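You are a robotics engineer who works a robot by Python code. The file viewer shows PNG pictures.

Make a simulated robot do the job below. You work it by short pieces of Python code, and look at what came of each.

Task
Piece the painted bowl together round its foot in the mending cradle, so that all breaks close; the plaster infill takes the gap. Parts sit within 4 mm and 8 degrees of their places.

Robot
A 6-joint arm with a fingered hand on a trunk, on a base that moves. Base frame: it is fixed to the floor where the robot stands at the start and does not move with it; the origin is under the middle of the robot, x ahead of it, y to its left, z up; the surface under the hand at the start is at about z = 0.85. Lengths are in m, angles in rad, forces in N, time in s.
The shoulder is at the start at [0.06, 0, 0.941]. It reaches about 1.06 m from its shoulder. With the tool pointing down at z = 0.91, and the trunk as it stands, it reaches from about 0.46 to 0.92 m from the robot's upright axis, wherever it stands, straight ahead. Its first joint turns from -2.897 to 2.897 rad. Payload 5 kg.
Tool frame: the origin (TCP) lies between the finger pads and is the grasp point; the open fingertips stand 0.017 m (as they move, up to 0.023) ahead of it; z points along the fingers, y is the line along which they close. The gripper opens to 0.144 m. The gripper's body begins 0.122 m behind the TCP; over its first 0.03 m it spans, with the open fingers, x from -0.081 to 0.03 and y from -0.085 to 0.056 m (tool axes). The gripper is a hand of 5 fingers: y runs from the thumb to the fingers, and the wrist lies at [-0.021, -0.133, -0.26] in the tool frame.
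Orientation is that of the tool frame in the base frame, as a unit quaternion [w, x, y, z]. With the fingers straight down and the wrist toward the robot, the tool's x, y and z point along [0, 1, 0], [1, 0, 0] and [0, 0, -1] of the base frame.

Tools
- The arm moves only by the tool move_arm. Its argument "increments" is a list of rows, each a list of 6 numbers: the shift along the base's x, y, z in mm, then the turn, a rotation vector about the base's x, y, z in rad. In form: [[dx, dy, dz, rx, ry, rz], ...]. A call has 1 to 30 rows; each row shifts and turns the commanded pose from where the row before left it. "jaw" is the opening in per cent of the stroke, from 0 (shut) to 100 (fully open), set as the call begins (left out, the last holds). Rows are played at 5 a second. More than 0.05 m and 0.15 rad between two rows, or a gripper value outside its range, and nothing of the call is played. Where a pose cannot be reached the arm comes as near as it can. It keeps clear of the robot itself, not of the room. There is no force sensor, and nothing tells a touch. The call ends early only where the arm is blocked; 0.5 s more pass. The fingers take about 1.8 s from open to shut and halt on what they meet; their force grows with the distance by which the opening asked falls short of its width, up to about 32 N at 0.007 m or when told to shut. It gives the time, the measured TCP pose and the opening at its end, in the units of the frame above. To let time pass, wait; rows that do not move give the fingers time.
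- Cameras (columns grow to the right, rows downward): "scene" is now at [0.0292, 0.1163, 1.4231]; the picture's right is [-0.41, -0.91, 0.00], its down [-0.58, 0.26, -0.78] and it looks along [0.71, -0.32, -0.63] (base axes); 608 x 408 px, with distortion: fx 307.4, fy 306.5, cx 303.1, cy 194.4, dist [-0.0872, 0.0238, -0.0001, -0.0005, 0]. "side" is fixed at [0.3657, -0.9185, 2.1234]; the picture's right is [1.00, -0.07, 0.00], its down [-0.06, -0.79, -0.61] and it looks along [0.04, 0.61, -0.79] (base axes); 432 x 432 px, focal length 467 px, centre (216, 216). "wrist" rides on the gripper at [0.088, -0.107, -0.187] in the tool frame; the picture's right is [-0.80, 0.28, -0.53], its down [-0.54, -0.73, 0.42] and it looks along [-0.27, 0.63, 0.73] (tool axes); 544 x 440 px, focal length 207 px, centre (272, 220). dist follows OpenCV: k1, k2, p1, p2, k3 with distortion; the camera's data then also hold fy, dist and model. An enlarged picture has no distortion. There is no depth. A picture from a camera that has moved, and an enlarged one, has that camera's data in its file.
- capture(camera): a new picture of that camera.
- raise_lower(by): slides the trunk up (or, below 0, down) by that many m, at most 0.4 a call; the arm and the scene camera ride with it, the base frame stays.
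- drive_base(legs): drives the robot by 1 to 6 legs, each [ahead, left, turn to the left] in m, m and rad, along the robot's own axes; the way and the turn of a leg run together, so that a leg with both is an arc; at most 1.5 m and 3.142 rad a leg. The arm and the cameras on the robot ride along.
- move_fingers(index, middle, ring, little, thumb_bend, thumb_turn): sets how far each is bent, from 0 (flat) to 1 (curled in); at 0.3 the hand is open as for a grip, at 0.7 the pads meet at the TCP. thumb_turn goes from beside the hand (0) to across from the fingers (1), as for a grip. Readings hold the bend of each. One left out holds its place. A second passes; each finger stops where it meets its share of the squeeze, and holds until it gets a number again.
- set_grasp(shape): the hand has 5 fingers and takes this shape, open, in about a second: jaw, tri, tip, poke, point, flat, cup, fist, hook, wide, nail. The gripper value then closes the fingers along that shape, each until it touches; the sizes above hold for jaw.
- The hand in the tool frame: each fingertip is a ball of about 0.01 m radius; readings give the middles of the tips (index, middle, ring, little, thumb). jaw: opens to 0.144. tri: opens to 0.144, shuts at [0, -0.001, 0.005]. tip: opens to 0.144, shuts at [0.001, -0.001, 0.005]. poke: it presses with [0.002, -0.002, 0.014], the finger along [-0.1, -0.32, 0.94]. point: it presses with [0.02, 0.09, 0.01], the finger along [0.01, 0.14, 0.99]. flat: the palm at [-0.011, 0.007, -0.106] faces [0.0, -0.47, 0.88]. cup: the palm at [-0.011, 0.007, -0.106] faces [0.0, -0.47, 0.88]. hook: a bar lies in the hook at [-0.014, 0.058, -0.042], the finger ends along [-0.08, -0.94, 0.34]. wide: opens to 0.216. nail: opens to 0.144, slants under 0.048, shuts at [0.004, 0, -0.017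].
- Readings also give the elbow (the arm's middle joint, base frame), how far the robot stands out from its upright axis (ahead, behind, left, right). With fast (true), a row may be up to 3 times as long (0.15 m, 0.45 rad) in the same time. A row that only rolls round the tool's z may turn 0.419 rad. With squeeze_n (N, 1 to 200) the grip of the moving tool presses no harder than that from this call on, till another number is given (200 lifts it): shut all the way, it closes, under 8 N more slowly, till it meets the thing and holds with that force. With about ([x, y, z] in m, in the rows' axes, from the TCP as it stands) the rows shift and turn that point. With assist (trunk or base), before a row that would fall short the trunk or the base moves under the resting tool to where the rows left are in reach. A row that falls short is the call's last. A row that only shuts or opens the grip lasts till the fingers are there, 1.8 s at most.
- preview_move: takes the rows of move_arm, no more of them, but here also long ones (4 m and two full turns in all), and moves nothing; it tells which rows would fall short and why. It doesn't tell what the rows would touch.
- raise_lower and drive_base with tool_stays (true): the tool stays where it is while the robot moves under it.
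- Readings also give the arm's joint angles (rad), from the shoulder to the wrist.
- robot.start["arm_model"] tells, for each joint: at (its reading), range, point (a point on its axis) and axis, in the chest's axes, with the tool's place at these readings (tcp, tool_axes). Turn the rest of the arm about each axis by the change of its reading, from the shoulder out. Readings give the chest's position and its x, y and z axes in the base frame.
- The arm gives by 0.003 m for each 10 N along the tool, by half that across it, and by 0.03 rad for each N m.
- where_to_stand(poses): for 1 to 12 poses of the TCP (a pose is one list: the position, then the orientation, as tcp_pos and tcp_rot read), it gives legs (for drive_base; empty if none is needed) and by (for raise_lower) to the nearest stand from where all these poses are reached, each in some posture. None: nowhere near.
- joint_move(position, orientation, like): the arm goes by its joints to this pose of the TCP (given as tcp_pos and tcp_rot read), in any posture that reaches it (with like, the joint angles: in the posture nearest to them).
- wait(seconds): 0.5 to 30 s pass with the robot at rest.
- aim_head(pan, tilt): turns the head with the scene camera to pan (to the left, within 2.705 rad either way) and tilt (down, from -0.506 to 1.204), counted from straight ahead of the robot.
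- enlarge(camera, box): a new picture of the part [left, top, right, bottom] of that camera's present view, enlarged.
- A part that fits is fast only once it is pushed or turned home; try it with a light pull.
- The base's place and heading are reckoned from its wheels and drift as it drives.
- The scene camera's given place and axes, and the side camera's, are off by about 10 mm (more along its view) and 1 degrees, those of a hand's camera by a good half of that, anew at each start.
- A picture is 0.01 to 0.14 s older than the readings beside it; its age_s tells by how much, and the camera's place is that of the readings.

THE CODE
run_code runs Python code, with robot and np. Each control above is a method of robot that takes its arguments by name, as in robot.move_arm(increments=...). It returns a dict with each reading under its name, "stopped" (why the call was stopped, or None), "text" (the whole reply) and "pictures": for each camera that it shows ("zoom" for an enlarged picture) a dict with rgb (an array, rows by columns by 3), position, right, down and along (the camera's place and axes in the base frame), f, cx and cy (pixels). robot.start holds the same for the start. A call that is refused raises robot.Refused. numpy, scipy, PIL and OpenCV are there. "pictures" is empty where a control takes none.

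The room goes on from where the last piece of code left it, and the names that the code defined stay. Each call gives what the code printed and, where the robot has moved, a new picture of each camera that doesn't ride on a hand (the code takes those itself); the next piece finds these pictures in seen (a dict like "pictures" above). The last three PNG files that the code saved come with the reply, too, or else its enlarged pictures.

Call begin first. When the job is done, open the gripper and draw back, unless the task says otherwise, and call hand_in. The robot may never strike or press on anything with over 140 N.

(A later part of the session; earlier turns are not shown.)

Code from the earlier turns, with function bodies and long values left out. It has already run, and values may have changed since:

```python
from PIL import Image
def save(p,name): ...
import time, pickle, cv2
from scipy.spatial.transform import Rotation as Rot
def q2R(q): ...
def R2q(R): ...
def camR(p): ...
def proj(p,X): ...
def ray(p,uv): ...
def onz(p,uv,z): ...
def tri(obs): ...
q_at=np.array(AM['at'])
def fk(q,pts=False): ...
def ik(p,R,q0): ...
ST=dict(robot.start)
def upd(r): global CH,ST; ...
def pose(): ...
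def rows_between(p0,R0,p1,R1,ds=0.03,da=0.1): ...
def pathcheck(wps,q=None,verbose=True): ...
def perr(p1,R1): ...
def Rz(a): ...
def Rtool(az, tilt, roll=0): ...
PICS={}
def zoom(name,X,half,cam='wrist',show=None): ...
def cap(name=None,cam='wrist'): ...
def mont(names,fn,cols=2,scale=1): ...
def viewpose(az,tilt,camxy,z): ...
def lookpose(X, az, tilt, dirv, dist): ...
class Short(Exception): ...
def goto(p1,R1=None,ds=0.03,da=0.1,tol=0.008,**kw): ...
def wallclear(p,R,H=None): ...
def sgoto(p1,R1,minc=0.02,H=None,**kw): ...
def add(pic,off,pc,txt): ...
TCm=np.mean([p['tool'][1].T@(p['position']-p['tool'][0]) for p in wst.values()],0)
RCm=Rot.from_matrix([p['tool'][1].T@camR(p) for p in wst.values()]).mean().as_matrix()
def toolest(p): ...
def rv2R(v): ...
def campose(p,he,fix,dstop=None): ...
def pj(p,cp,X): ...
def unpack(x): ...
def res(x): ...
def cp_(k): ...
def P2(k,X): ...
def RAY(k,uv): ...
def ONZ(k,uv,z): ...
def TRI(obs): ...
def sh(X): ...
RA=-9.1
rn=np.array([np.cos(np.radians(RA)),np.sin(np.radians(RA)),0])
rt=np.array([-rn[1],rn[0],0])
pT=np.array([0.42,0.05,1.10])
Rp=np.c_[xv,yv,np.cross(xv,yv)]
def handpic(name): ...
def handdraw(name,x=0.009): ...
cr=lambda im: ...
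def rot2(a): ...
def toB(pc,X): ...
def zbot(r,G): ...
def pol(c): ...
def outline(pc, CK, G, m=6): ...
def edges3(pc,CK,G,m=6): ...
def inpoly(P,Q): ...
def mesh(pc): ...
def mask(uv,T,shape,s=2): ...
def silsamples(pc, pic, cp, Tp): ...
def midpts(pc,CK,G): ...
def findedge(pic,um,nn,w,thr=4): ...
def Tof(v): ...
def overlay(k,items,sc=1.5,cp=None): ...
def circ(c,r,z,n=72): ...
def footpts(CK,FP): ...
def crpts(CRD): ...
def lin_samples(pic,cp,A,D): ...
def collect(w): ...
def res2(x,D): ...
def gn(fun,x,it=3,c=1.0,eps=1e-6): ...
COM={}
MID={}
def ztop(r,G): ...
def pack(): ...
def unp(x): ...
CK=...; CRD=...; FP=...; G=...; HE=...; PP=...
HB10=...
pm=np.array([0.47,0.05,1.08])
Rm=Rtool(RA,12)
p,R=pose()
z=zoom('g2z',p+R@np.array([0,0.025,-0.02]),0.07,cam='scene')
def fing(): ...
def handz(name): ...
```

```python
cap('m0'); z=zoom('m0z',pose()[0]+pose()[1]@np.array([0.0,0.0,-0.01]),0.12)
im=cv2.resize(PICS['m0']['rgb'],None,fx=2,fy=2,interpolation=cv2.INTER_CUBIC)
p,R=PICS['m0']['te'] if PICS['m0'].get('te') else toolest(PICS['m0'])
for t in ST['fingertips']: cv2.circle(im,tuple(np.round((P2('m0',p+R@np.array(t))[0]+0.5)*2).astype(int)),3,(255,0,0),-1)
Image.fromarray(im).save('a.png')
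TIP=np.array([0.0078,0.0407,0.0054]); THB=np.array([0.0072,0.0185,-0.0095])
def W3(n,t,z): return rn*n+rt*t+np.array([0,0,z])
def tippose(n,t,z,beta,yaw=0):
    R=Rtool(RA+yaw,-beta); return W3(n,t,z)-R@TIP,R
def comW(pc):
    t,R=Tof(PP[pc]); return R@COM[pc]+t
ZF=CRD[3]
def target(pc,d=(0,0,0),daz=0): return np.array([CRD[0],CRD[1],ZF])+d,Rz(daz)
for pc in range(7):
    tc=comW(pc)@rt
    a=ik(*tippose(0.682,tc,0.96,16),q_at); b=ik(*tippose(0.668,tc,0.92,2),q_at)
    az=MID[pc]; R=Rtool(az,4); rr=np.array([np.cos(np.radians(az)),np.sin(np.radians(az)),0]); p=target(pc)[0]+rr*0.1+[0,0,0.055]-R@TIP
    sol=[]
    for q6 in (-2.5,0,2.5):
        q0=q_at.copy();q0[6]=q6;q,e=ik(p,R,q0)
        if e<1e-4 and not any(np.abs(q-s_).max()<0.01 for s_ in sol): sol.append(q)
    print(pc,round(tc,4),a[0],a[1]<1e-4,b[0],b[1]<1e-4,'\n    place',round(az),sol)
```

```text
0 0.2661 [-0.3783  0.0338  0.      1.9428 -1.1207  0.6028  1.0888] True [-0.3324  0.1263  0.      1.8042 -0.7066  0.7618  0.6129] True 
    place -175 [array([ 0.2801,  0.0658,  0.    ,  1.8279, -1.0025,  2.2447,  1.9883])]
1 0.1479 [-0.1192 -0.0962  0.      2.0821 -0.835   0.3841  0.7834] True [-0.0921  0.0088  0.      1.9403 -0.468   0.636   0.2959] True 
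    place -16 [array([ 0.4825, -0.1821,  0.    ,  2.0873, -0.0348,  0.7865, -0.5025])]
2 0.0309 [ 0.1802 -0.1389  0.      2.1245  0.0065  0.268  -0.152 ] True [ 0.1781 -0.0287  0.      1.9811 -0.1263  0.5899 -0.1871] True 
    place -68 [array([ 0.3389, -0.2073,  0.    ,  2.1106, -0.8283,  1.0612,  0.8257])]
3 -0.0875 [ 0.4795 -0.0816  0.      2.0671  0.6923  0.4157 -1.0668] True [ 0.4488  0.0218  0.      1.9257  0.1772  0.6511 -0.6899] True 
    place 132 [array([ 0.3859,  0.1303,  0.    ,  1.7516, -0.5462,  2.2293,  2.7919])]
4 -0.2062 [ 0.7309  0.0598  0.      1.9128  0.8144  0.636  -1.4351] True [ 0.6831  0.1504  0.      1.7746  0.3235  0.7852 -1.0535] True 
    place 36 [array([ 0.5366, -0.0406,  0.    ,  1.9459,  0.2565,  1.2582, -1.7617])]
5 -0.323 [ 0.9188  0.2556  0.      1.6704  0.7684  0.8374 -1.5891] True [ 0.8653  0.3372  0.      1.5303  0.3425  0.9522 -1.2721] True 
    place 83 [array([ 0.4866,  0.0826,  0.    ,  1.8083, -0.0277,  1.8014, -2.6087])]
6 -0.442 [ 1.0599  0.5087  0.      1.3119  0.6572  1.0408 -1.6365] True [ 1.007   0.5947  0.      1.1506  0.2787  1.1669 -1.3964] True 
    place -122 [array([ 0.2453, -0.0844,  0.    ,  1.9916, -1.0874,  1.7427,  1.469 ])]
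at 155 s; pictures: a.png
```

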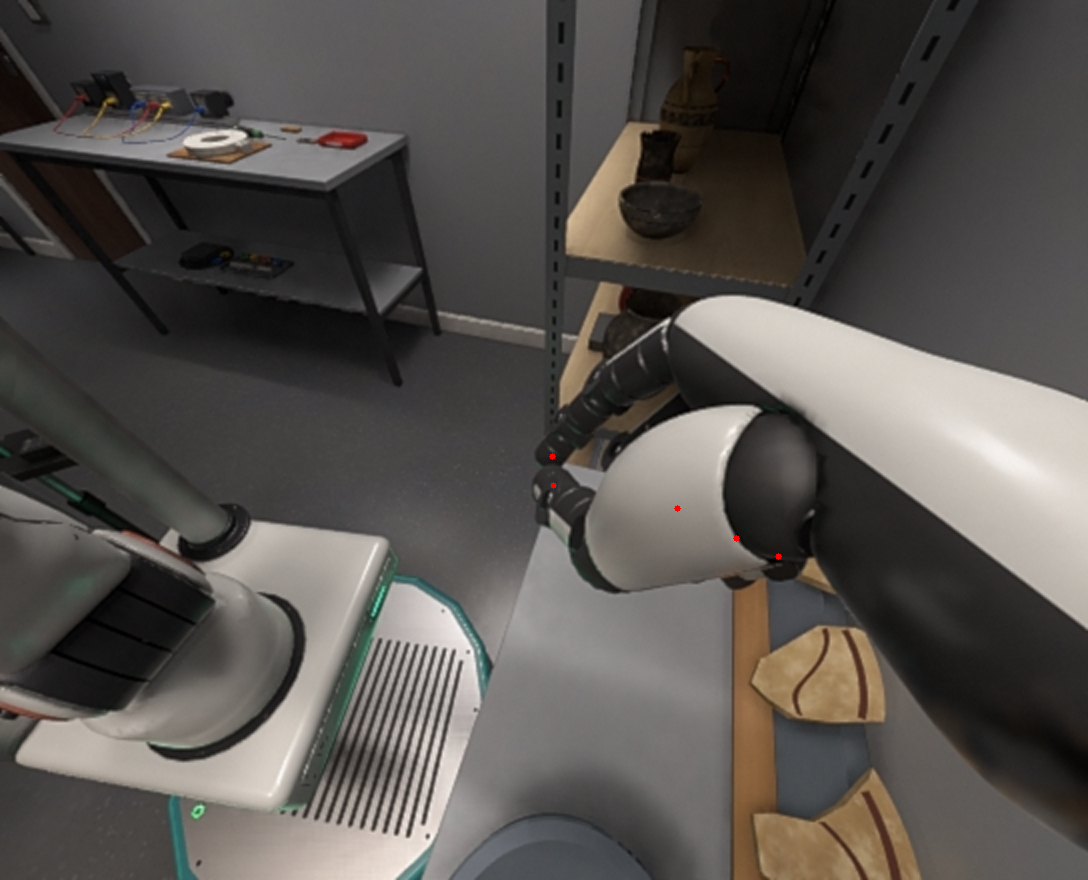

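```python
CPFIX={'scene':cp_('H'),'side':cp_('S')}
HEt=TCm+HE[:3]; HER=rv2R(HE[3:])@RCm
def capsules(tips):
    I=np.array(tips[0]);T=np.array(tips[4]); D_=I+[0,0.011,-0.017]; P_=I+[0,0.018,-0.051]; M_=np.array([0.012,0.044,-0.11])
    ip=np.array([0.002,-0.017+0.55*T[1],-0.03]); mc=np.array([0.003,-0.038+0.2*min(T[1],0),-0.068]); b=np.array([0.008,-0.048,-0.135])
    C=[(I,D_,0.0125),(D_,P_,0.013),(P_,M_,0.014),(T,ip,0.0135),(ip,mc,0.016),(mc+[0,0,-0.012],b,0.025)]
    for x in (-0.014,-0.036,-0.058):
        C+=[(np.array([x,0.044,-0.11]),np.array([x,0.032,-0.045]),0.014),(np.array([x,0.032,-0.045]),np.array([x,-0.005,-0.055]),0.014)]
    for x in (0.005,-0.025,-0.055): C.append((np.array([x,0.035,-0.115]),np.array([x,-0.08,-0.19]),0.026))
    C.append((np.array([-0.021,-0.08,-0.19]),np.array([-0.021,-0.16,-0.3]),0.045))
    return C
def occl(pic,cp,X):
    t,R=pic['tool']; c=R.T@(cp[0]-t); Xl=(X-t)@R; o=np.zeros(len(X),bool); d=Xl-c; L=np.linalg.norm(d,axis=1); d/=L[:,None]
    for a,b,r in capsules(pic['tips']):
        for u in np.linspace(0,1,int(np.linalg.norm(b-a)/0.005)+2):
            q=a+(b-a)*u-c; s_=d@q; o|=(q@q-s_**2<r*r)&(s_<L+0.004)&(s_>0)
    return o
def tan(c): return (c[:,0]-c[:,2])/(c.sum(1)+1)
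def shoot(name,X,half=0.085,cams=('wrist',)):
    out=[]
    for cam in cams:
        p=cap(f'{name}{cam[:2]}',cam=cam); p['tips']=ST['fingertips']
        z=zoom(f'{name}{cam[:2]}z',X,half,cam=cam); z['tips']=ST['fingertips']; out.append(f'{name}{cam[:2]}z')
    return out
def basecp(pic):
    if pic['cam']!='wrist': return CPFIX[pic['cam']]
    t,R=toolest(pic); return t+R@HEt,R@HER
def mv(T,d,c):  # perturb pose T by d about point c
    Rd=rv2R(d[3:]); return c+Rd@(T[0]-c)+d[:3],Rd@T[1]
def cradle_occ(cp,X):
    # hidden by the cradle's body?
    o=np.zeros(len(X),bool)
    for u in np.linspace(0.002,0.16,60):
        d=cp[0]-X; d/=np.linalg.norm(d,axis=1)[:,None]; Q=X+d*u; r=np.linalg.norm(Q[:,:2]-CRD[:2],axis=1)
        o|=(r<0.0905)&(Q[:,2]<np.minimum(CRD[5],CRD[3]+(r-CRD[2])*1.31)-0.0015)
    return o
def piece_occ(pic,cp,X,poses,skip):
    o=np.zeros(len(X),bool); d=cp[0]-X; d/=np.linalg.norm(d,axis=1)[:,None]
    us=np.r_[np.arange(0.003,0.03,0.002),np.arange(0.03,0.2,0.004)]; Q=X[:,None]+d[:,None]*us[None,:,None]
    for pc,(t,R) in poses.items():
        if pc==skip: continue
        q=(Q-t)@R; r=np.linalg.norm(q[...,:2],axis=-1); m=(r<G['r1'])&(q[...,2]<ztop(r,G))&(q[...,2]>zbot(r,G))
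        if m.any():
            ij=np.clip(np.round((q[...,:2]+0.11)*2000).astype(int),0,439); o|=(m&(PLAN[pc][ij[...,1],ij[...,0]]>0)).any(1)
    return o
PLAN={}
for pc in range(7):
    M=np.zeros((440,440),np.uint8); cv2.fillPoly(M,[np.round((outline(pc,CK,G)+0.11)*2000).astype(np.int32)],1); PLAN[pc]=M
MP={pc:midpts(pc,CK,G) for pc in range(7)}
POSE={pc:Tof(PP[pc]) for pc in range(7)}
def fit(pics,poses,free=(),ws=(8,4,2),cradle=True,sig=(0.02,0.3),verbose=True,usefoot=False):
    poses=dict(poses); keys=sorted({(PICS[k]['cam'],PICS[k]['stop']) for k in pics}); 
    base={}
    for k in pics: base.setdefault((PICS[k]['cam'],PICS[k]['stop']),basecp(PICS[k]))
    cen={pc:poses[pc][1]@COM[pc]+poses[pc][0] for pc in free}; P0=dict(poses)
    piv={ky:(base[ky][0]+base[ky][1][:,2]*(0.23 if ky[0]=='wrist' else 0)) for ky in keys}
    def un(x):
        cps={ky:mv(base[ky],x[6*i:6*i+6],piv[ky]) for i,ky in enumerate(keys)}; ps=dict(P0)
        for i,pc in enumerate(free): ps[pc]=mv(P0[pc],x[6*(len(keys)+i):][:6],cen[pc])
        return cps,ps
    sg=np.concatenate([[0.001]*3+[0.002]*3 if ky[0]=='wrist' else [0.0005]*3+[0.0007]*3 for ky in keys]+[[sig[0]]*3+[sig[1]]*3 for _ in free])
    x=np.zeros(len(sg))
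    for w in ws:
        cps,ps=un(x); D=[]
        for k in pics:
            pic=PICS[k]; ky=(pic['cam'],pic['stop']); cp=cps[ky]; H_,W_=pic['rgb'].shape[:2]
            for pc in ps:
                c=ps[pc][1]@COM[pc]+ps[pc][0]; u=pj(pic,cp,c)[0]
                if (c-cp[0])@cp[1][:,2]<0.1 or not(-150<u[0]<W_+150 and -150<u[1]<H_+150): continue
                idx,um,nn=silsamples(pc,pic,cp,ps[pc])
                if len(idx)<3: continue
                X=MP[pc][idx]@ps[pc][1].T+ps[pc][0]
                e,ok,ci,co=findedge(pic,um,nn,w)
                ok&=~occl(pic,cp,X)&~cradle_occ(cp,X)&~piece_occ(pic,cp,X,ps,pc)
                ok&=(tan(ci)>0.09) if pc!=3 else (ci.sum(1)>200)
                if pc!=3: ok&=~((tan(co)>0.09)&(tan(co)<0.23)&(np.abs(ci-co).sum(1)<60))
                if ok.sum(): D.append((k,ky,pc,MP[pc][idx[ok]],e[ok],nn[ok]))
            if cradle:
                for nm,(A_,Dd) in (('cr',crpts(CRD)),('cr',(lambda A:(A,np.c_[-(A[:,1]-CRD[1]),A[:,0]-CRD[0],np.zeros(len(A))]))(circ(CRD,CRD[6],CRD[5]-0.002,1))),('foot',footpts(CK,FP))):
                    if len(A_)<2 or (nm=='foot' and not usefoot) or ((A_-cp[0])@cp[1][:,2]).min()<0.1: continue
                    um,nn=lin_samples(pic,cp,A_,Dd); e,ok,ci,co=findedge(pic,um,nn,min(w,4),thr=2.5)
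                    ok&=~occl(pic,cp,A_)&~cradle_occ(cp,A_)&~piece_occ(pic,cp,A_,ps,None)
                    if nm=='cr': ok&=(tan(ci)<0.04)&(tan(co)<0.04)
                    else: ok&=(tan(ci)>0.09)^(tan(co)>0.09)
                    if ok.sum(): D.append((k,ky,nm,A_[ok],e[ok],nn[ok]))
        def f(x):
            cps,ps=un(x); r=[np.zeros(0)]
            for k,ky,pc,Xl,e,nn in D:
                X=Xl if isinstance(pc,str) else Xl@ps[pc][1].T+ps[pc][0]
                r.append(((pj(PICS[k],cps[ky],X)-e)*nn).sum(1)/1.0)
            return np.concatenate(r),x/sg
        x,A=gn(f,x,it=2,c=max(0.7,w/3))
    cps,ps=un(x); r=f(x)[0]; sd=np.sqrt(np.diag(np.linalg.inv(A)))
    if verbose:
        i=0;o=[]
        for k,ky,pc,Xl,e,nn in D:
            o.append(f'{k}/{pc}:{len(e)}:{np.median(np.abs(r[i:i+len(e)])):.2f}'); i+=len(e)
        print(' '.join(o))
        for i,ky in enumerate(keys):
            if ky[0]=='wrist': print(' cam corr',x[6*i:6*i+3]*1000,np.degrees(x[6*i+3:6*i+6]),'sd',sd[6*i:6*i+3]*1000)
        for i,pc in enumerate(free): j=6*(len(keys)+i); print(' piece',pc,'sd',(sd[j:j+3]*1000).round(2),np.degrees(sd[j+3:j+6]).round(2))
    tool=None
    for k in pics:
        pic=PICS[k]; pic['cp']=cps[(pic['cam'],pic['stop'])]
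        if pic['cam']=='wrist': R=pic['cp'][1]@HER.T; tool=(pic['cp'][0]-R@HEt,R)
    return ps,tool
def ov(k,poses,sc=1.3):
    pic=PICS[k]; cp=pic.get('cp') or basecp(pic)
    it=[(pc,T) for pc,T in poses.items() if (T[1]@COM[pc]+T[0]-cp[0])@cp[1][:,2]>0.12]
    im=overlay(k,it,sc,cp); cv2.putText(im,k,(4,14),0,0.5,(0,255,0),1); return im
HBP=np.array([[x,y,z] for x in (-0.07,0.02) for y,z in ((0.058,-0.11),(0.046,-0.04),(-0.03,0.014))]+[[0.008,0.073,-0.046],[0.008,0.066,-0.012],[0.008,0.056,0.009]])
upd(robot.move_fingers(thumb_bend=0.6,thumb_turn=1.0,index=0.53)); upd(robot.wait(seconds=1)); fing()
pc=5; tc=comW(pc)@rt
sgoto(np.array([0.47,-0.1,1.08]),Rtool(RA,8),H=HBP)
p1,R1=tippose(0.66,tc+0.03,0.99,16); pathcheck([(p1,R1)]); print(wallclear(p1,R1,HBP))
sgoto(p1,R1,H=HBP)
ks=shoot('p5a',comW(pc),0.12); ps,TL=fit(ks,POSE,cradle=False)
print('tip',sh(TL[0]+TL[1]@TIP),'err',(TL[0]-p1)*1000,np.degrees(Rot.from_matrix(TL[1]@R1.T).as_rotvec()))
mont([ov(ks[0],ps),'p5awr'],'a.png')
```

```text
157.4 [0.53, 1.0, 1.0, 1.0, 0.6, 1.0] 0.0553 I [0.008, 0.0414, 0.0059] T [-0.0002, -0.0285, 0.0043] M [-0.0135, -0.0103, -0.0805]
   [ 0.564 -0.395  0.984] [ 0.9042  0.1363  0.      1.7467  0.7201  0.853  -1.5285] 0.0 0.13
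0.023476169083976428
p5awrz/4:27:0.35 p5awrz/5:48:0.09 p5awrz/6:29:0.20
 cam corr [-0.1743 -0.5753 -0.0621] [-0.0601 -0.002  -0.0432] sd [0.3226 0.1734 0.2644]
tip [ 0.6594 -0.2896  0.99  ] err [-0.0081  3.4331 -0.0429] [-0.3552 -0.0458  0.0184]
at 165 s; pictures: scene, side, a.png
```

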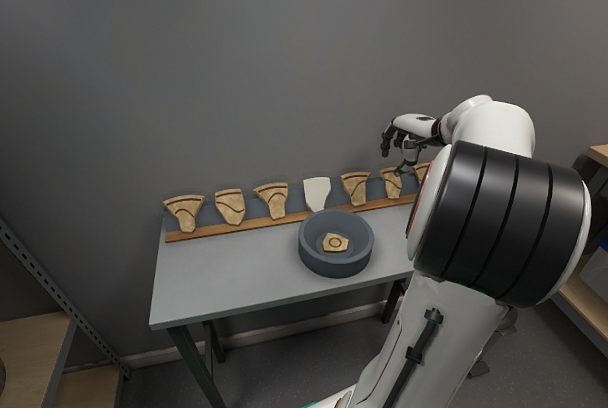

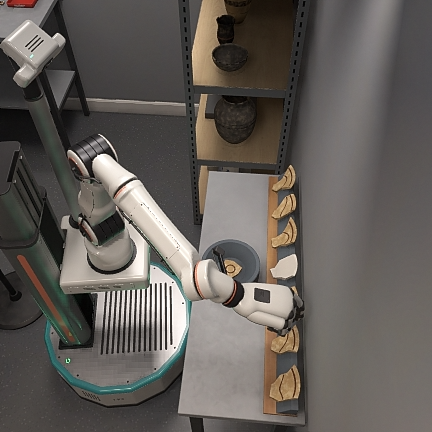

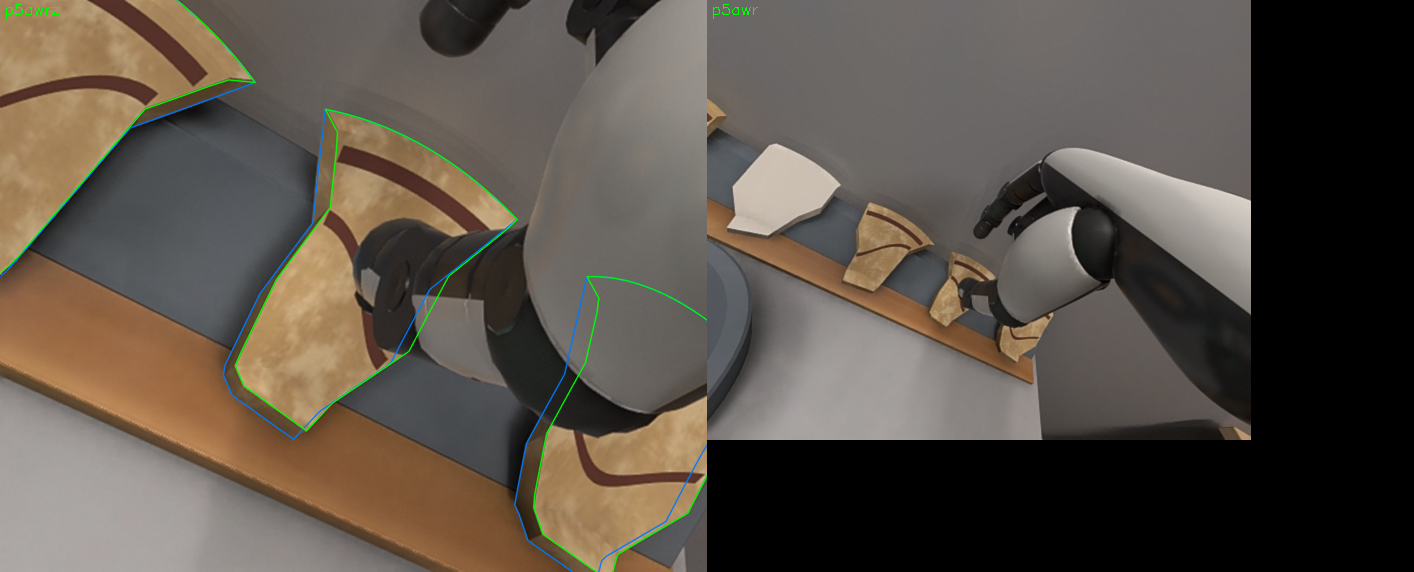

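```python
def vmove(p1,R1,ds=0.015,da=0.06,T0=None,**kw):
    global TL
    p0,R0=T0 or TL
    rows=rows_between(p0,R0,np.array(p1,float),R1,ds,da)
    for i in range(0,len(rows),30):
        r=upd(robot.move_arm(increments=rows[i:i+30],**kw))
        if r.get('stopped') or 'out of reach' in r['text']: print(r['text']); TL=pose(); raise Short()
    TL=(np.array(p1,float),R1)
def terr(p1,R1): 
    d=(TL[0]+TL[1]@TIP)-(p1+R1@TIP); return f'tip {sh(TL[0]+TL[1]@TIP)} err mm {(sh(d)*1000).round(1)} deg {np.degrees(Rot.from_matrix(TL[1]@R1.T).as_rotvec()).round(2)}'
def drawtips(im,k,T,sc=1.3):
    pic=PICS[k]; cp=pic.get('cp') or basecp(pic)
    for tp,r in ((pic['tips'][0],0.0094),(pic['tips'][4],0.0103)):
        X=T[0]+T[1]@np.array(tp); d=X-cp[0]; d/=np.linalg.norm(d); a=np.cross(d,[0,0,1.]); a/=np.linalg.norm(a); b=np.cross(d,a); an=np.linspace(0,6.283,40)[:,None]
        u=(pj(pic,cp,X+r*(a*np.cos(an)+b*np.sin(an)))+0.5)*sc-0.5; cv2.polylines(im,[np.round(u*16).astype(np.int32)],True,(255,60,60),1,cv2.LINE_AA,4)
    return im
def look(name,X,half=0.12,cams=('wrist',),free=(),cradle=False,**kw):
    global TL,POSE
    ks=shoot(name,X,half,cams); ps,T=fit(ks,POSE,free=free,cradle=cradle,**kw)
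    if T is not None: TL=T
    POSE=ps
    return ks
p1,R1=tippose(0.680,tc+0.03,0.948,16); vmove(p1,R1)
ks=look('p5b',comW(pc)); print(terr(p1,R1))
k2=shoot('p5c',TL[0]+TL[1]@TIP,0.05,('wrist','side','scene'))
PICS[k2[0]]['cp']=PICS[ks[0]]['cp']
mont([drawtips(ov(k,POSE),k,TL) for k in ks+k2],'a.png')
```

```text
p5bwrz/4:22:0.43 p5bwrz/5:49:0.12 p5bwrz/6:26:0.19
 cam corr [ 0.7335 -0.3883 -0.9791] [-0.0152 -0.031   0.0013] sd [0.252  0.1629 0.2512]
tip [ 0.682  -0.2952  0.9482] err mm [ 2.  -2.2  0.2] deg [-0.15  0.13  0.07]
at 166 s; pictures: scene, side, a.png
```

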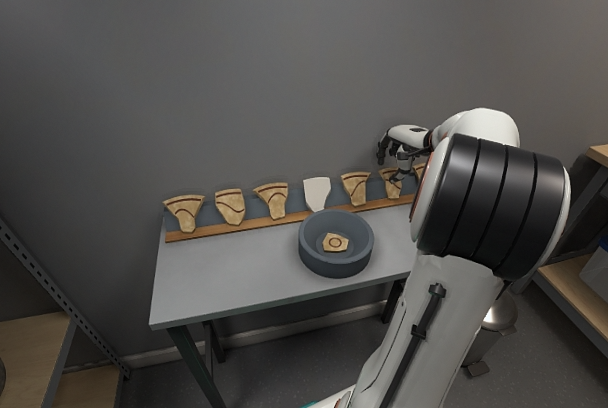

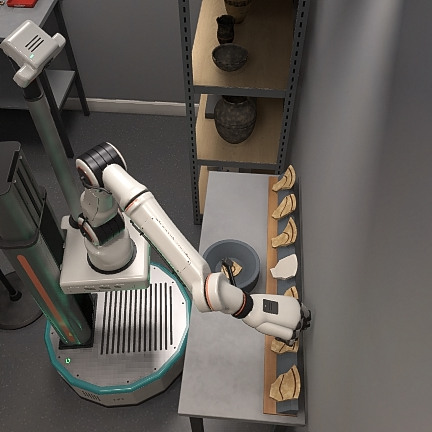

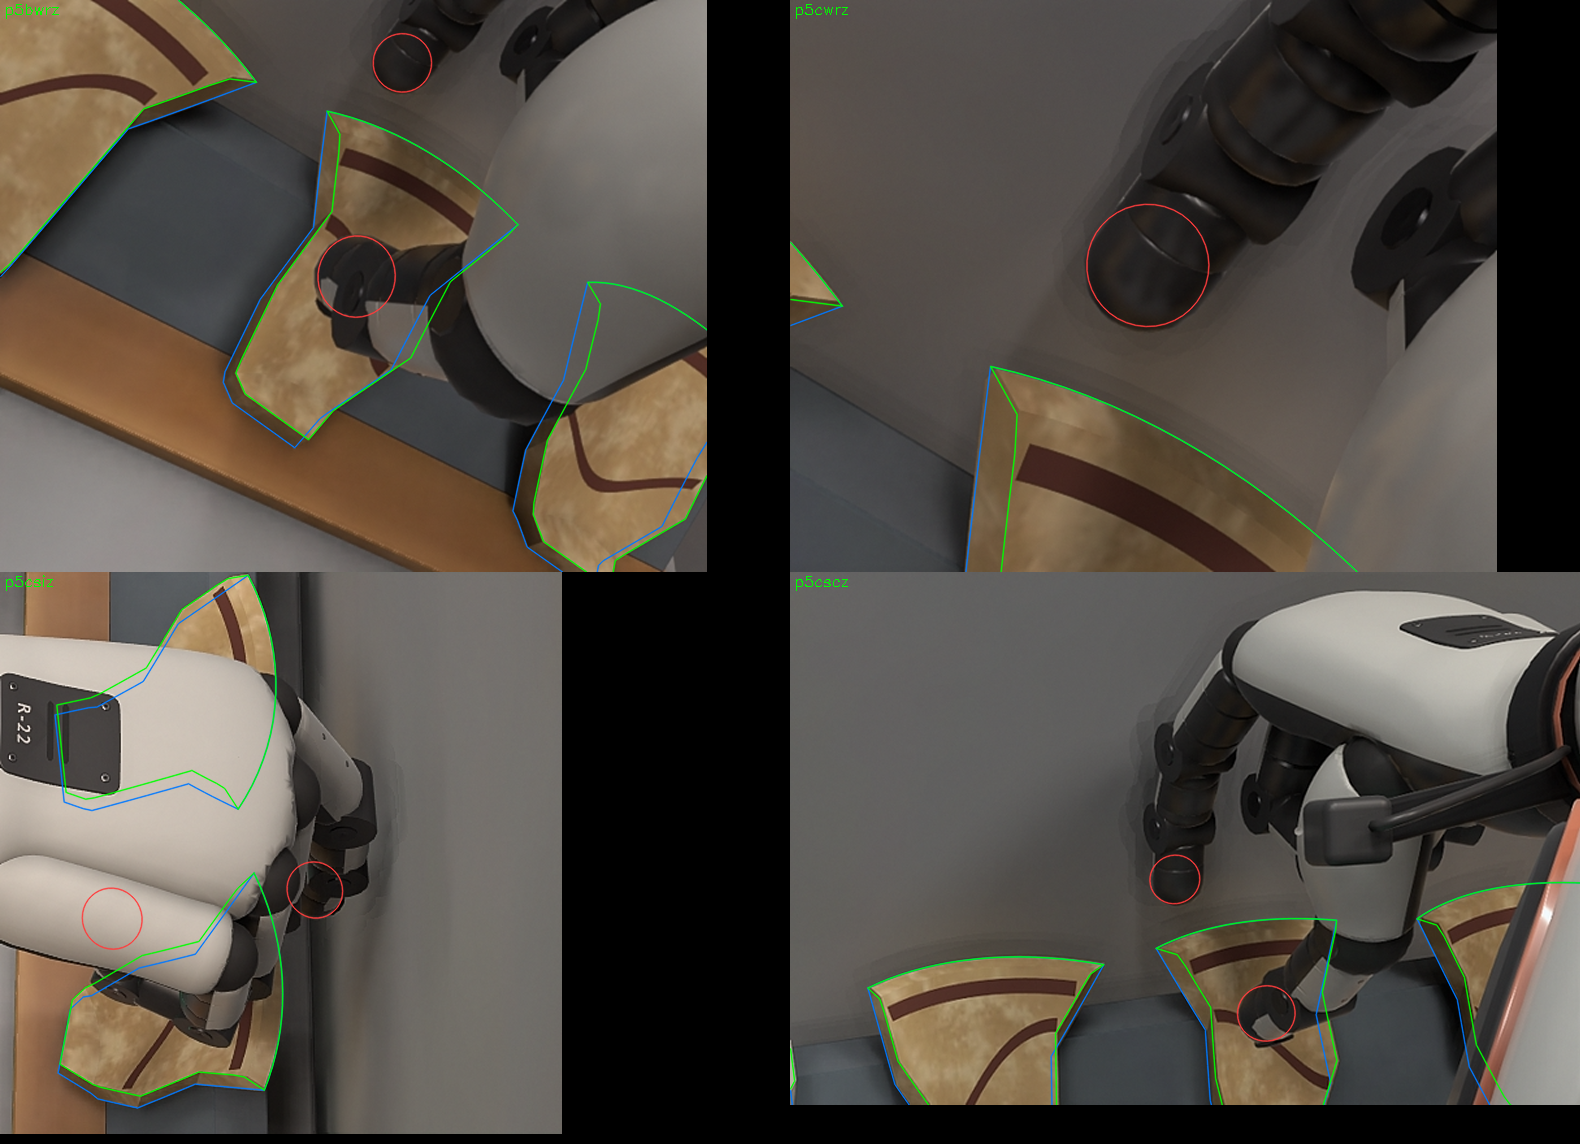

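```python
def tipw(): return TL[0]+TL[1]@TIP
ref=tipw().copy(); acc=np.zeros(3)
for d in [(0,0,0),(-5,0,0),(-5,0,0),(2,0,0),(2,0,0),(0,2,0),(0,2,0),(0,-2,0),(0,-2,0),(0,0,3),(0,0,3),(0,0,-3),(0,0,-3)]:
    v=W3(*d); acc+=d
    upd(robot.move_arm(increments=[list(map(float,v))+[0,0,0]]))
    look('tmp',comW(pc),verbose=False,ws=(6,2)); a=sh(tipw()-ref)*1000
    upd(robot.wait(seconds=1)); look('tmp',comW(pc),verbose=False,ws=(6,2)); b=sh(tipw()-ref)*1000
    print(d,acc,'err',a-acc,'after wait',b-acc)
```

```text
(0, 0, 0) [0. 0. 0.] err [-0.1 -0.2  0.3] after wait [-0.2 -0.3  0.4]
(-5, 0, 0) [-5.  0.  0.] err [ 0.  -1.4 -1. ] after wait [-0.2 -0.7 -0.6]
(-5, 0, 0) [-10.   0.   0.] err [-1.3 -1.6 -1.6] after wait [-1.3 -1.8 -1.5]
(2, 0, 0) [-8.  0.  0.] err [-1.4 -1.8 -1.4] after wait [-1.4 -1.6 -1.4]
(2, 0, 0) [-6.  0.  0.] err [-0.9 -1.5 -1. ] after wait [-1.  -1.4 -1.1]
(0, 2, 0) [-6.  2.  0.] err [-0.8 -0.7 -0. ] after wait [-0.7 -0.8  0.1]
(0, 2, 0) [-6.  4.  0.] err [-0.5 -0.9  0.2] after wait [-0.6 -1.1  0.3]
(0, -2, 0) [-6.  2.  0.] err [-1.3 -1.4 -1.6] after wait [-1.3 -1.4 -1.6]
(0, -2, 0) [-6.  0.  0.] err [ 0.4 -1.4 -1.3] after wait [ 0.2 -1.2 -1.6]
(0, 0, 3) [-6.  0.  3.] err [-0.1 -1.7 -2.3] after wait [ 0.  -1.6 -2.5]
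(0, 0, 3) [-6.  0.  6.] err [-1.1 -0.6 -2.1] after wait [-1.  -0.6 -2.3]
(0, 0, -3) [-6.  0.  3.] err [-1.5 -0.9 -1.2] after wait [-1.4 -0.9 -1.1]
(0, 0, -3) [-6.  0.  0.] err [-0.5 -1.5 -1. ] after wait [-0.7 -1.5 -0.9]
at 186 s; pictures: scene, side, 405_zoom.png, 408_zoom.png, 411_zoom.png
```

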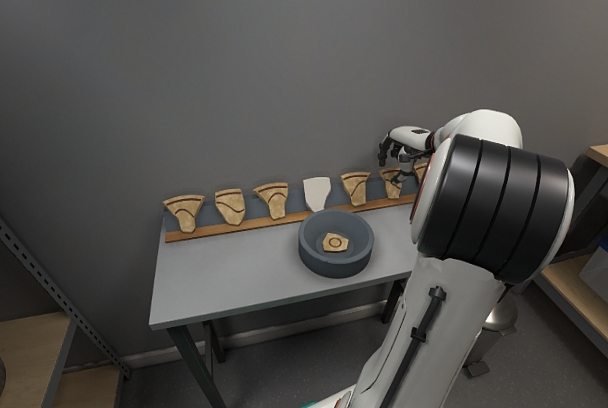

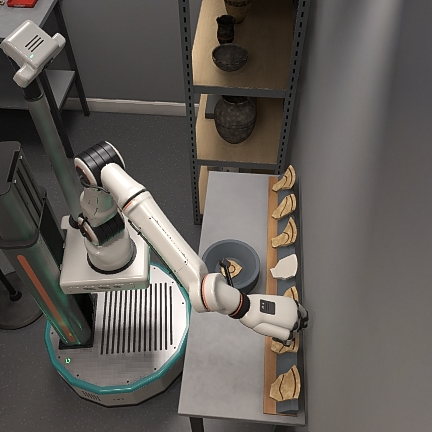

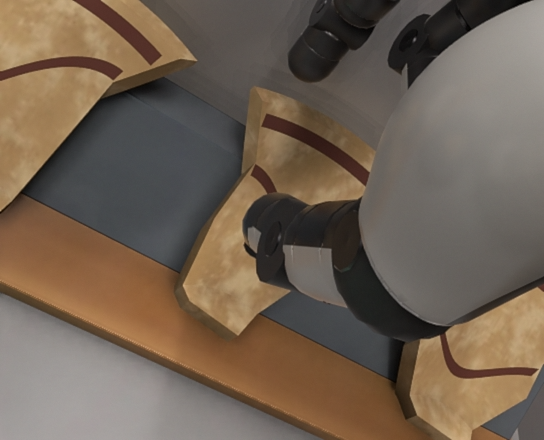

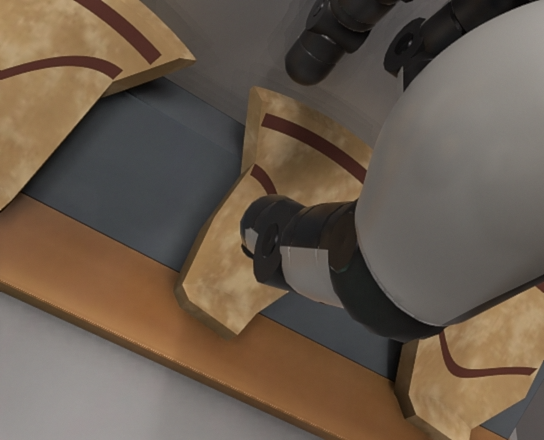

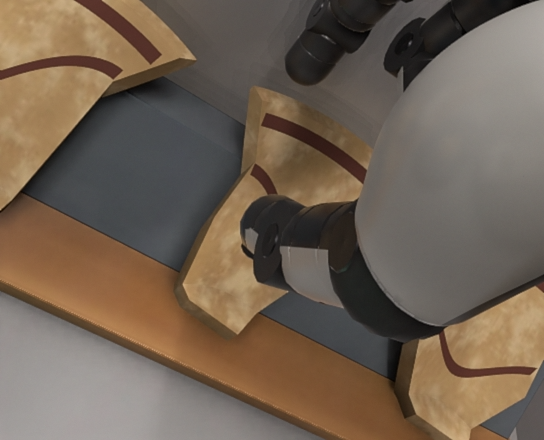

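```python
CM=(TL[0].copy(),TL[1].copy())
def blend(g=0.5):
    global CM
    CM=(CM[0]+g*(TL[0]-CM[0]),rv2R(g*Rot.from_matrix(TL[1]@CM[1].T).as_rotvec())@CM[1])
def cmove(p1,R1,ds=0.01,da=0.05,**kw):
    global CM
    vmove(p1,R1,ds,da,T0=CM,**kw); CM=(np.array(p1,float),R1)
def step(name,P,X,g=0.5,ds=0.008,**kw):
    cmove(*P,ds=ds); ks=look(name,X,verbose=False,**kw); print(name,terr(*P)); blend(g); return ks
Xc=comW(pc)
step('p5d',tippose(0.6815,tc+0.03,0.942,16),Xc)
step('p5e',tippose(0.6815,tc+0.03,0.928,15),Xc)
ks=step('p5f',tippose(0.678,tc+0.028,0.9135,9),Xc)
fing()
k2=shoot('p5g',TL[0]+TL[1]@TIP,0.07,('side','scene'))
mont([drawtips(ov(k,POSE),k,TL) for k in ks+k2],'a.png')
```

```text
p5d tip [ 0.6821 -0.2911  0.942 ] err mm [ 0.6  1.9 -0. ] deg [0.37 0.06 0.11]
p5e tip [ 0.6801 -0.292   0.9273] err mm [-1.4  1.  -0.7] deg [ 0.01 -0.36  0.08]
p5f tip [ 0.6763 -0.2965  0.9127] err mm [-1.7 -1.5 -0.8] deg [-0.17  0.25  0.03]
188.5 [0.53, 1.0, 1.0, 1.0, 0.6, 1.0] 0.0551 I [0.008, 0.0414, 0.0059] T [-0.0002, -0.0285, 0.0043] M [-0.0135, -0.0103, -0.0805]
at 188 s; pictures: scene, side, a.png
```

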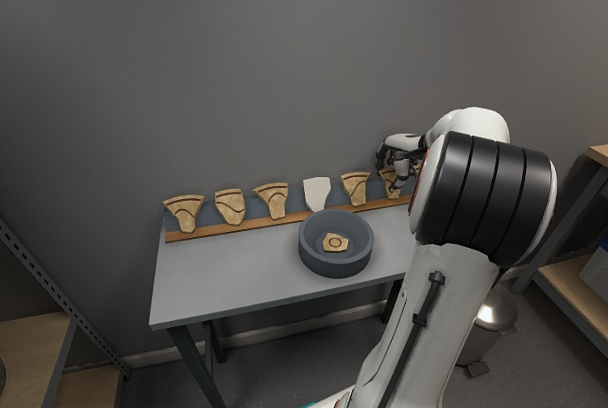

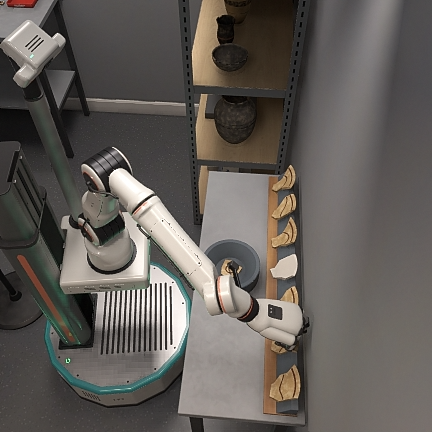

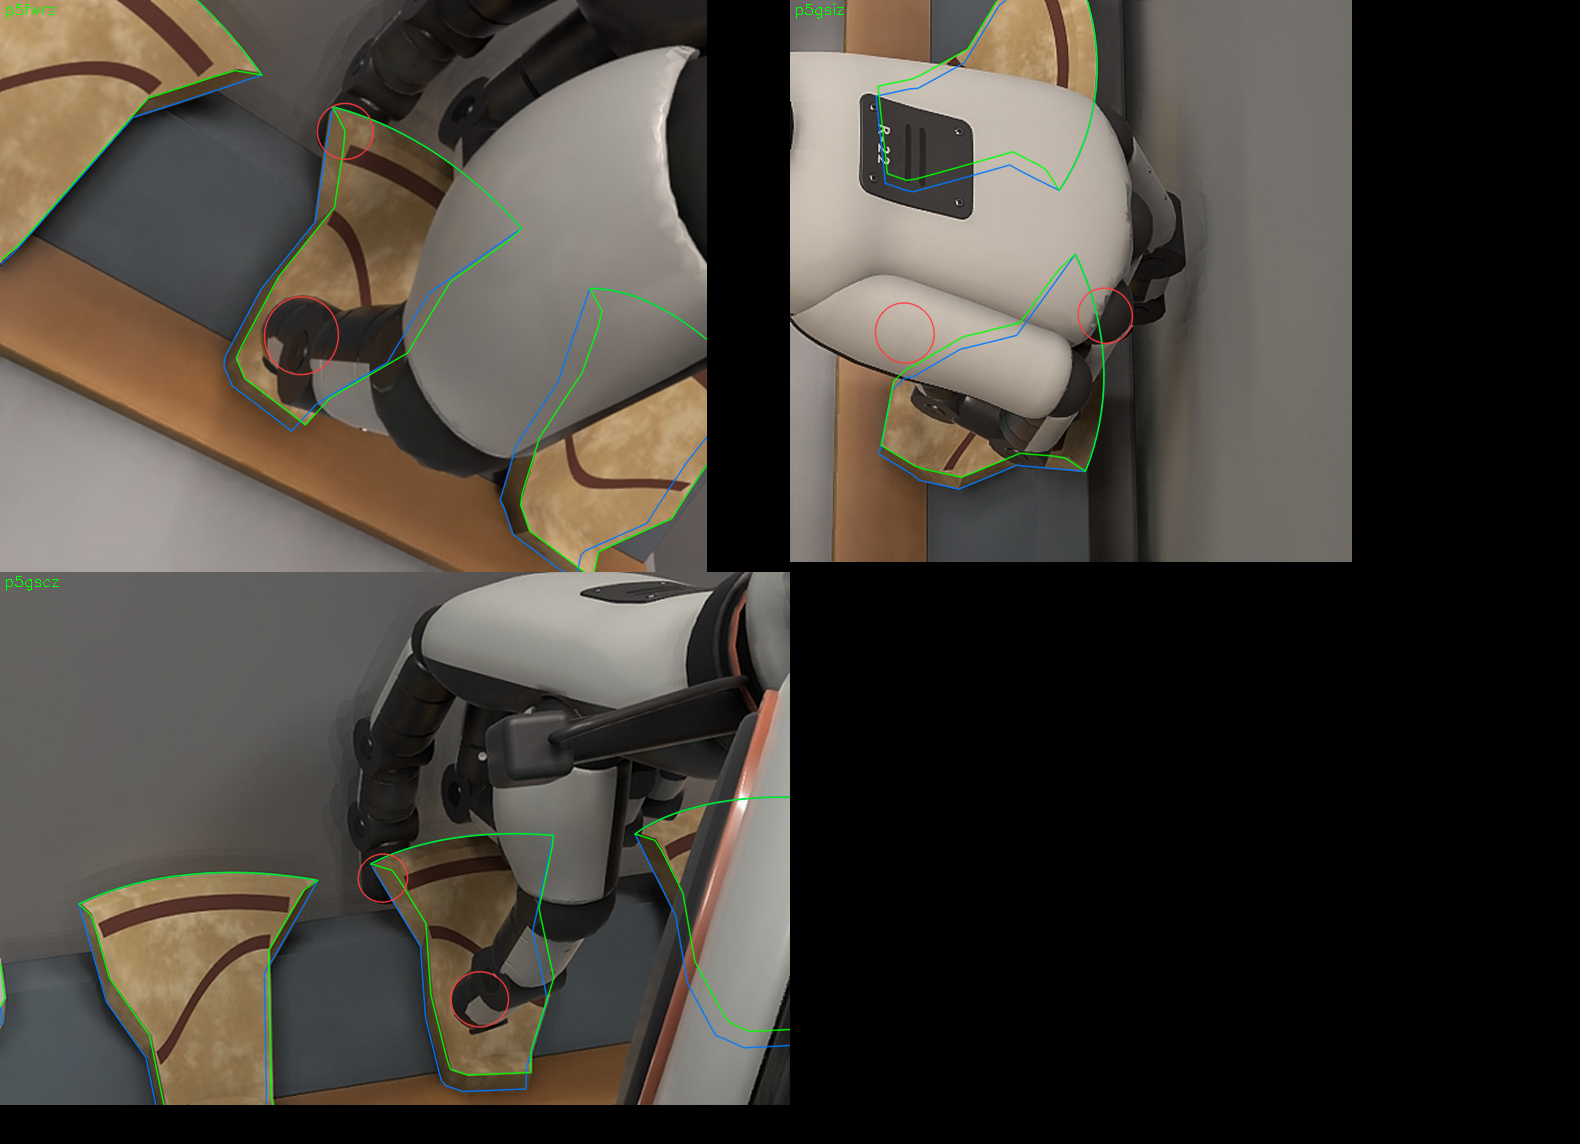

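```python
def rel(pc,T=None,Tref=None):
    T=T or POSE[pc]; Tref=Tref or Tof(PP[pc]); c=COM[pc]
    d=(T[1]@c+T[0])-(Tref[1]@c+Tref[0]); rv=np.degrees(Rot.from_matrix(T[1]@Tref[1].T).as_rotvec())
    return f'com shift(n,t,z) {(sh(d)*1000).round(1)} rot(n,t,z) {sh(rv).round(1)}'
ks=step('p5h',tippose(0.6792,tc,0.9130,9),Xc,free=(pc,)); print(rel(pc))
ks=step('p5i',tippose(0.6745,tc,0.9150,7),Xc,free=(pc,),ds=0.003); print(rel(pc))
ks=step('p5j',tippose(0.6675,tc,0.9205,2.5),Xc,free=(pc,),ds=0.003,cams=('wrist','scene','side'),ws=(14,8,4,2)); print(rel(pc)); fing()
mont([drawtips(ov(k,POSE),k,TL) for k in ks],'a.png')
```

```text
p5h tip [ 0.6791 -0.3234  0.9124] err mm [-0.1 -0.4 -0.6] deg [0.11 0.12 0.12]
com shift(n,t,z) [ 0.2 -0.8 -0.6] rot(n,t,z) [-0.2 -0.   0.2]
p5i tip [ 0.6745 -0.3236  0.9149] err mm [ 0.  -0.6 -0.1] deg [ 0.13 -0.03 -0.01]
com shift(n,t,z) [ 6.3 -4.5 -8.7] rot(n,t,z) [-3.   4.9 -0.8]
p5j tip [ 0.6678 -0.324   0.9211] err mm [ 0.3 -1.   0.6] deg [ 0.05  0.01 -0.1 ]
com shift(n,t,z) [-6.3 -2.7 -0.5] rot(n,t,z) [-2.4 -5.7 -1.2]
191.8 [0.53, 1.0, 1.0, 1.0, 0.6, 1.0] 0.0552 I [0.0078, 0.0408, 0.0067] T [-0.0002, -0.0285, 0.0043] M [-0.0135, -0.0103, -0.0805]
at 192 s; pictures: scene, side, a.png
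```

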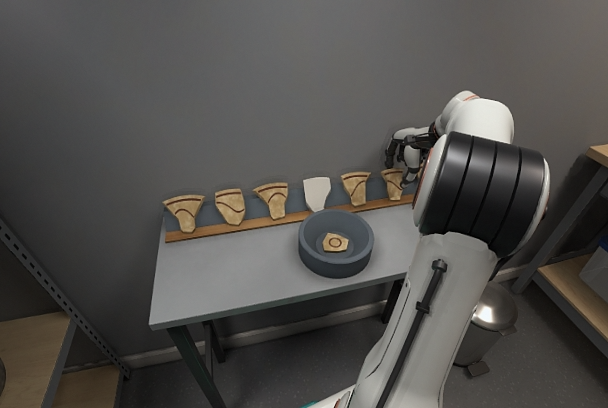

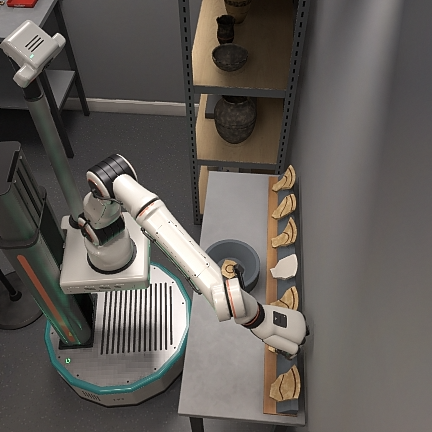

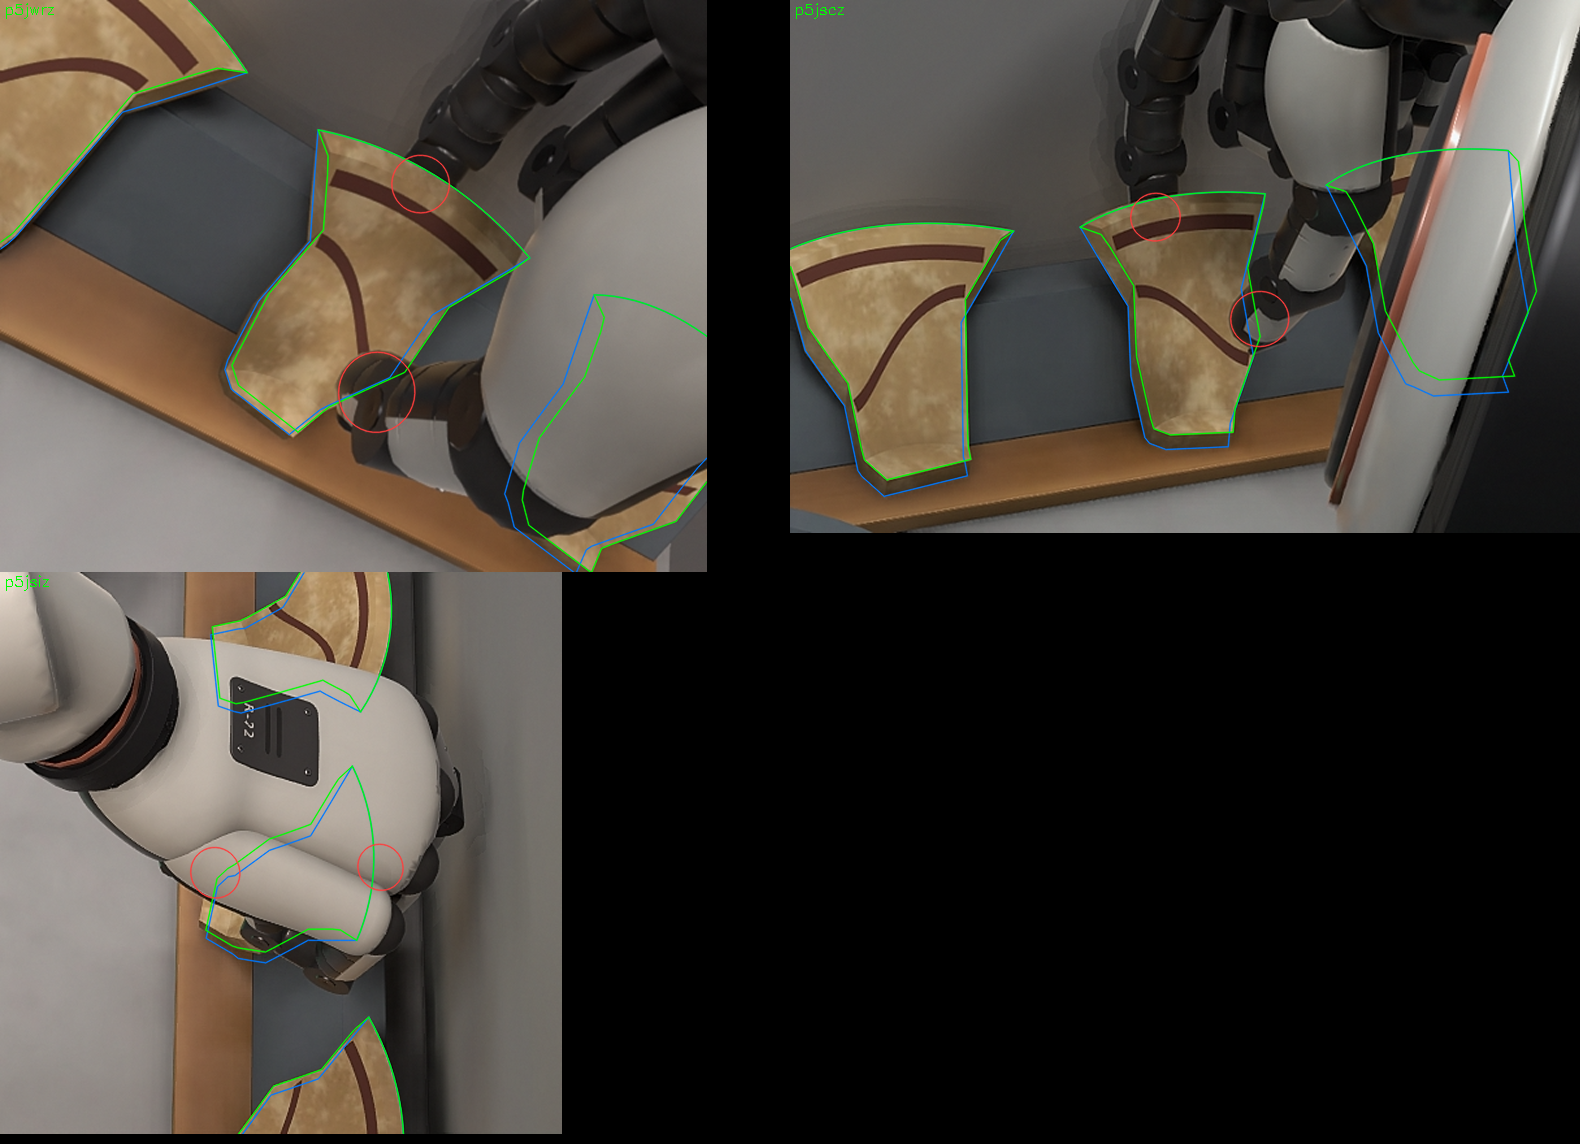

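```python
from skimage import measure as skm
```

```text
Traceback (most recent call last):
  File "code40", line 2, in <module>
    from skimage import measure as skm
ModuleNotFoundError: No module named 'skimage'
at 192 s; pictures: none, as the robot has not moved
```

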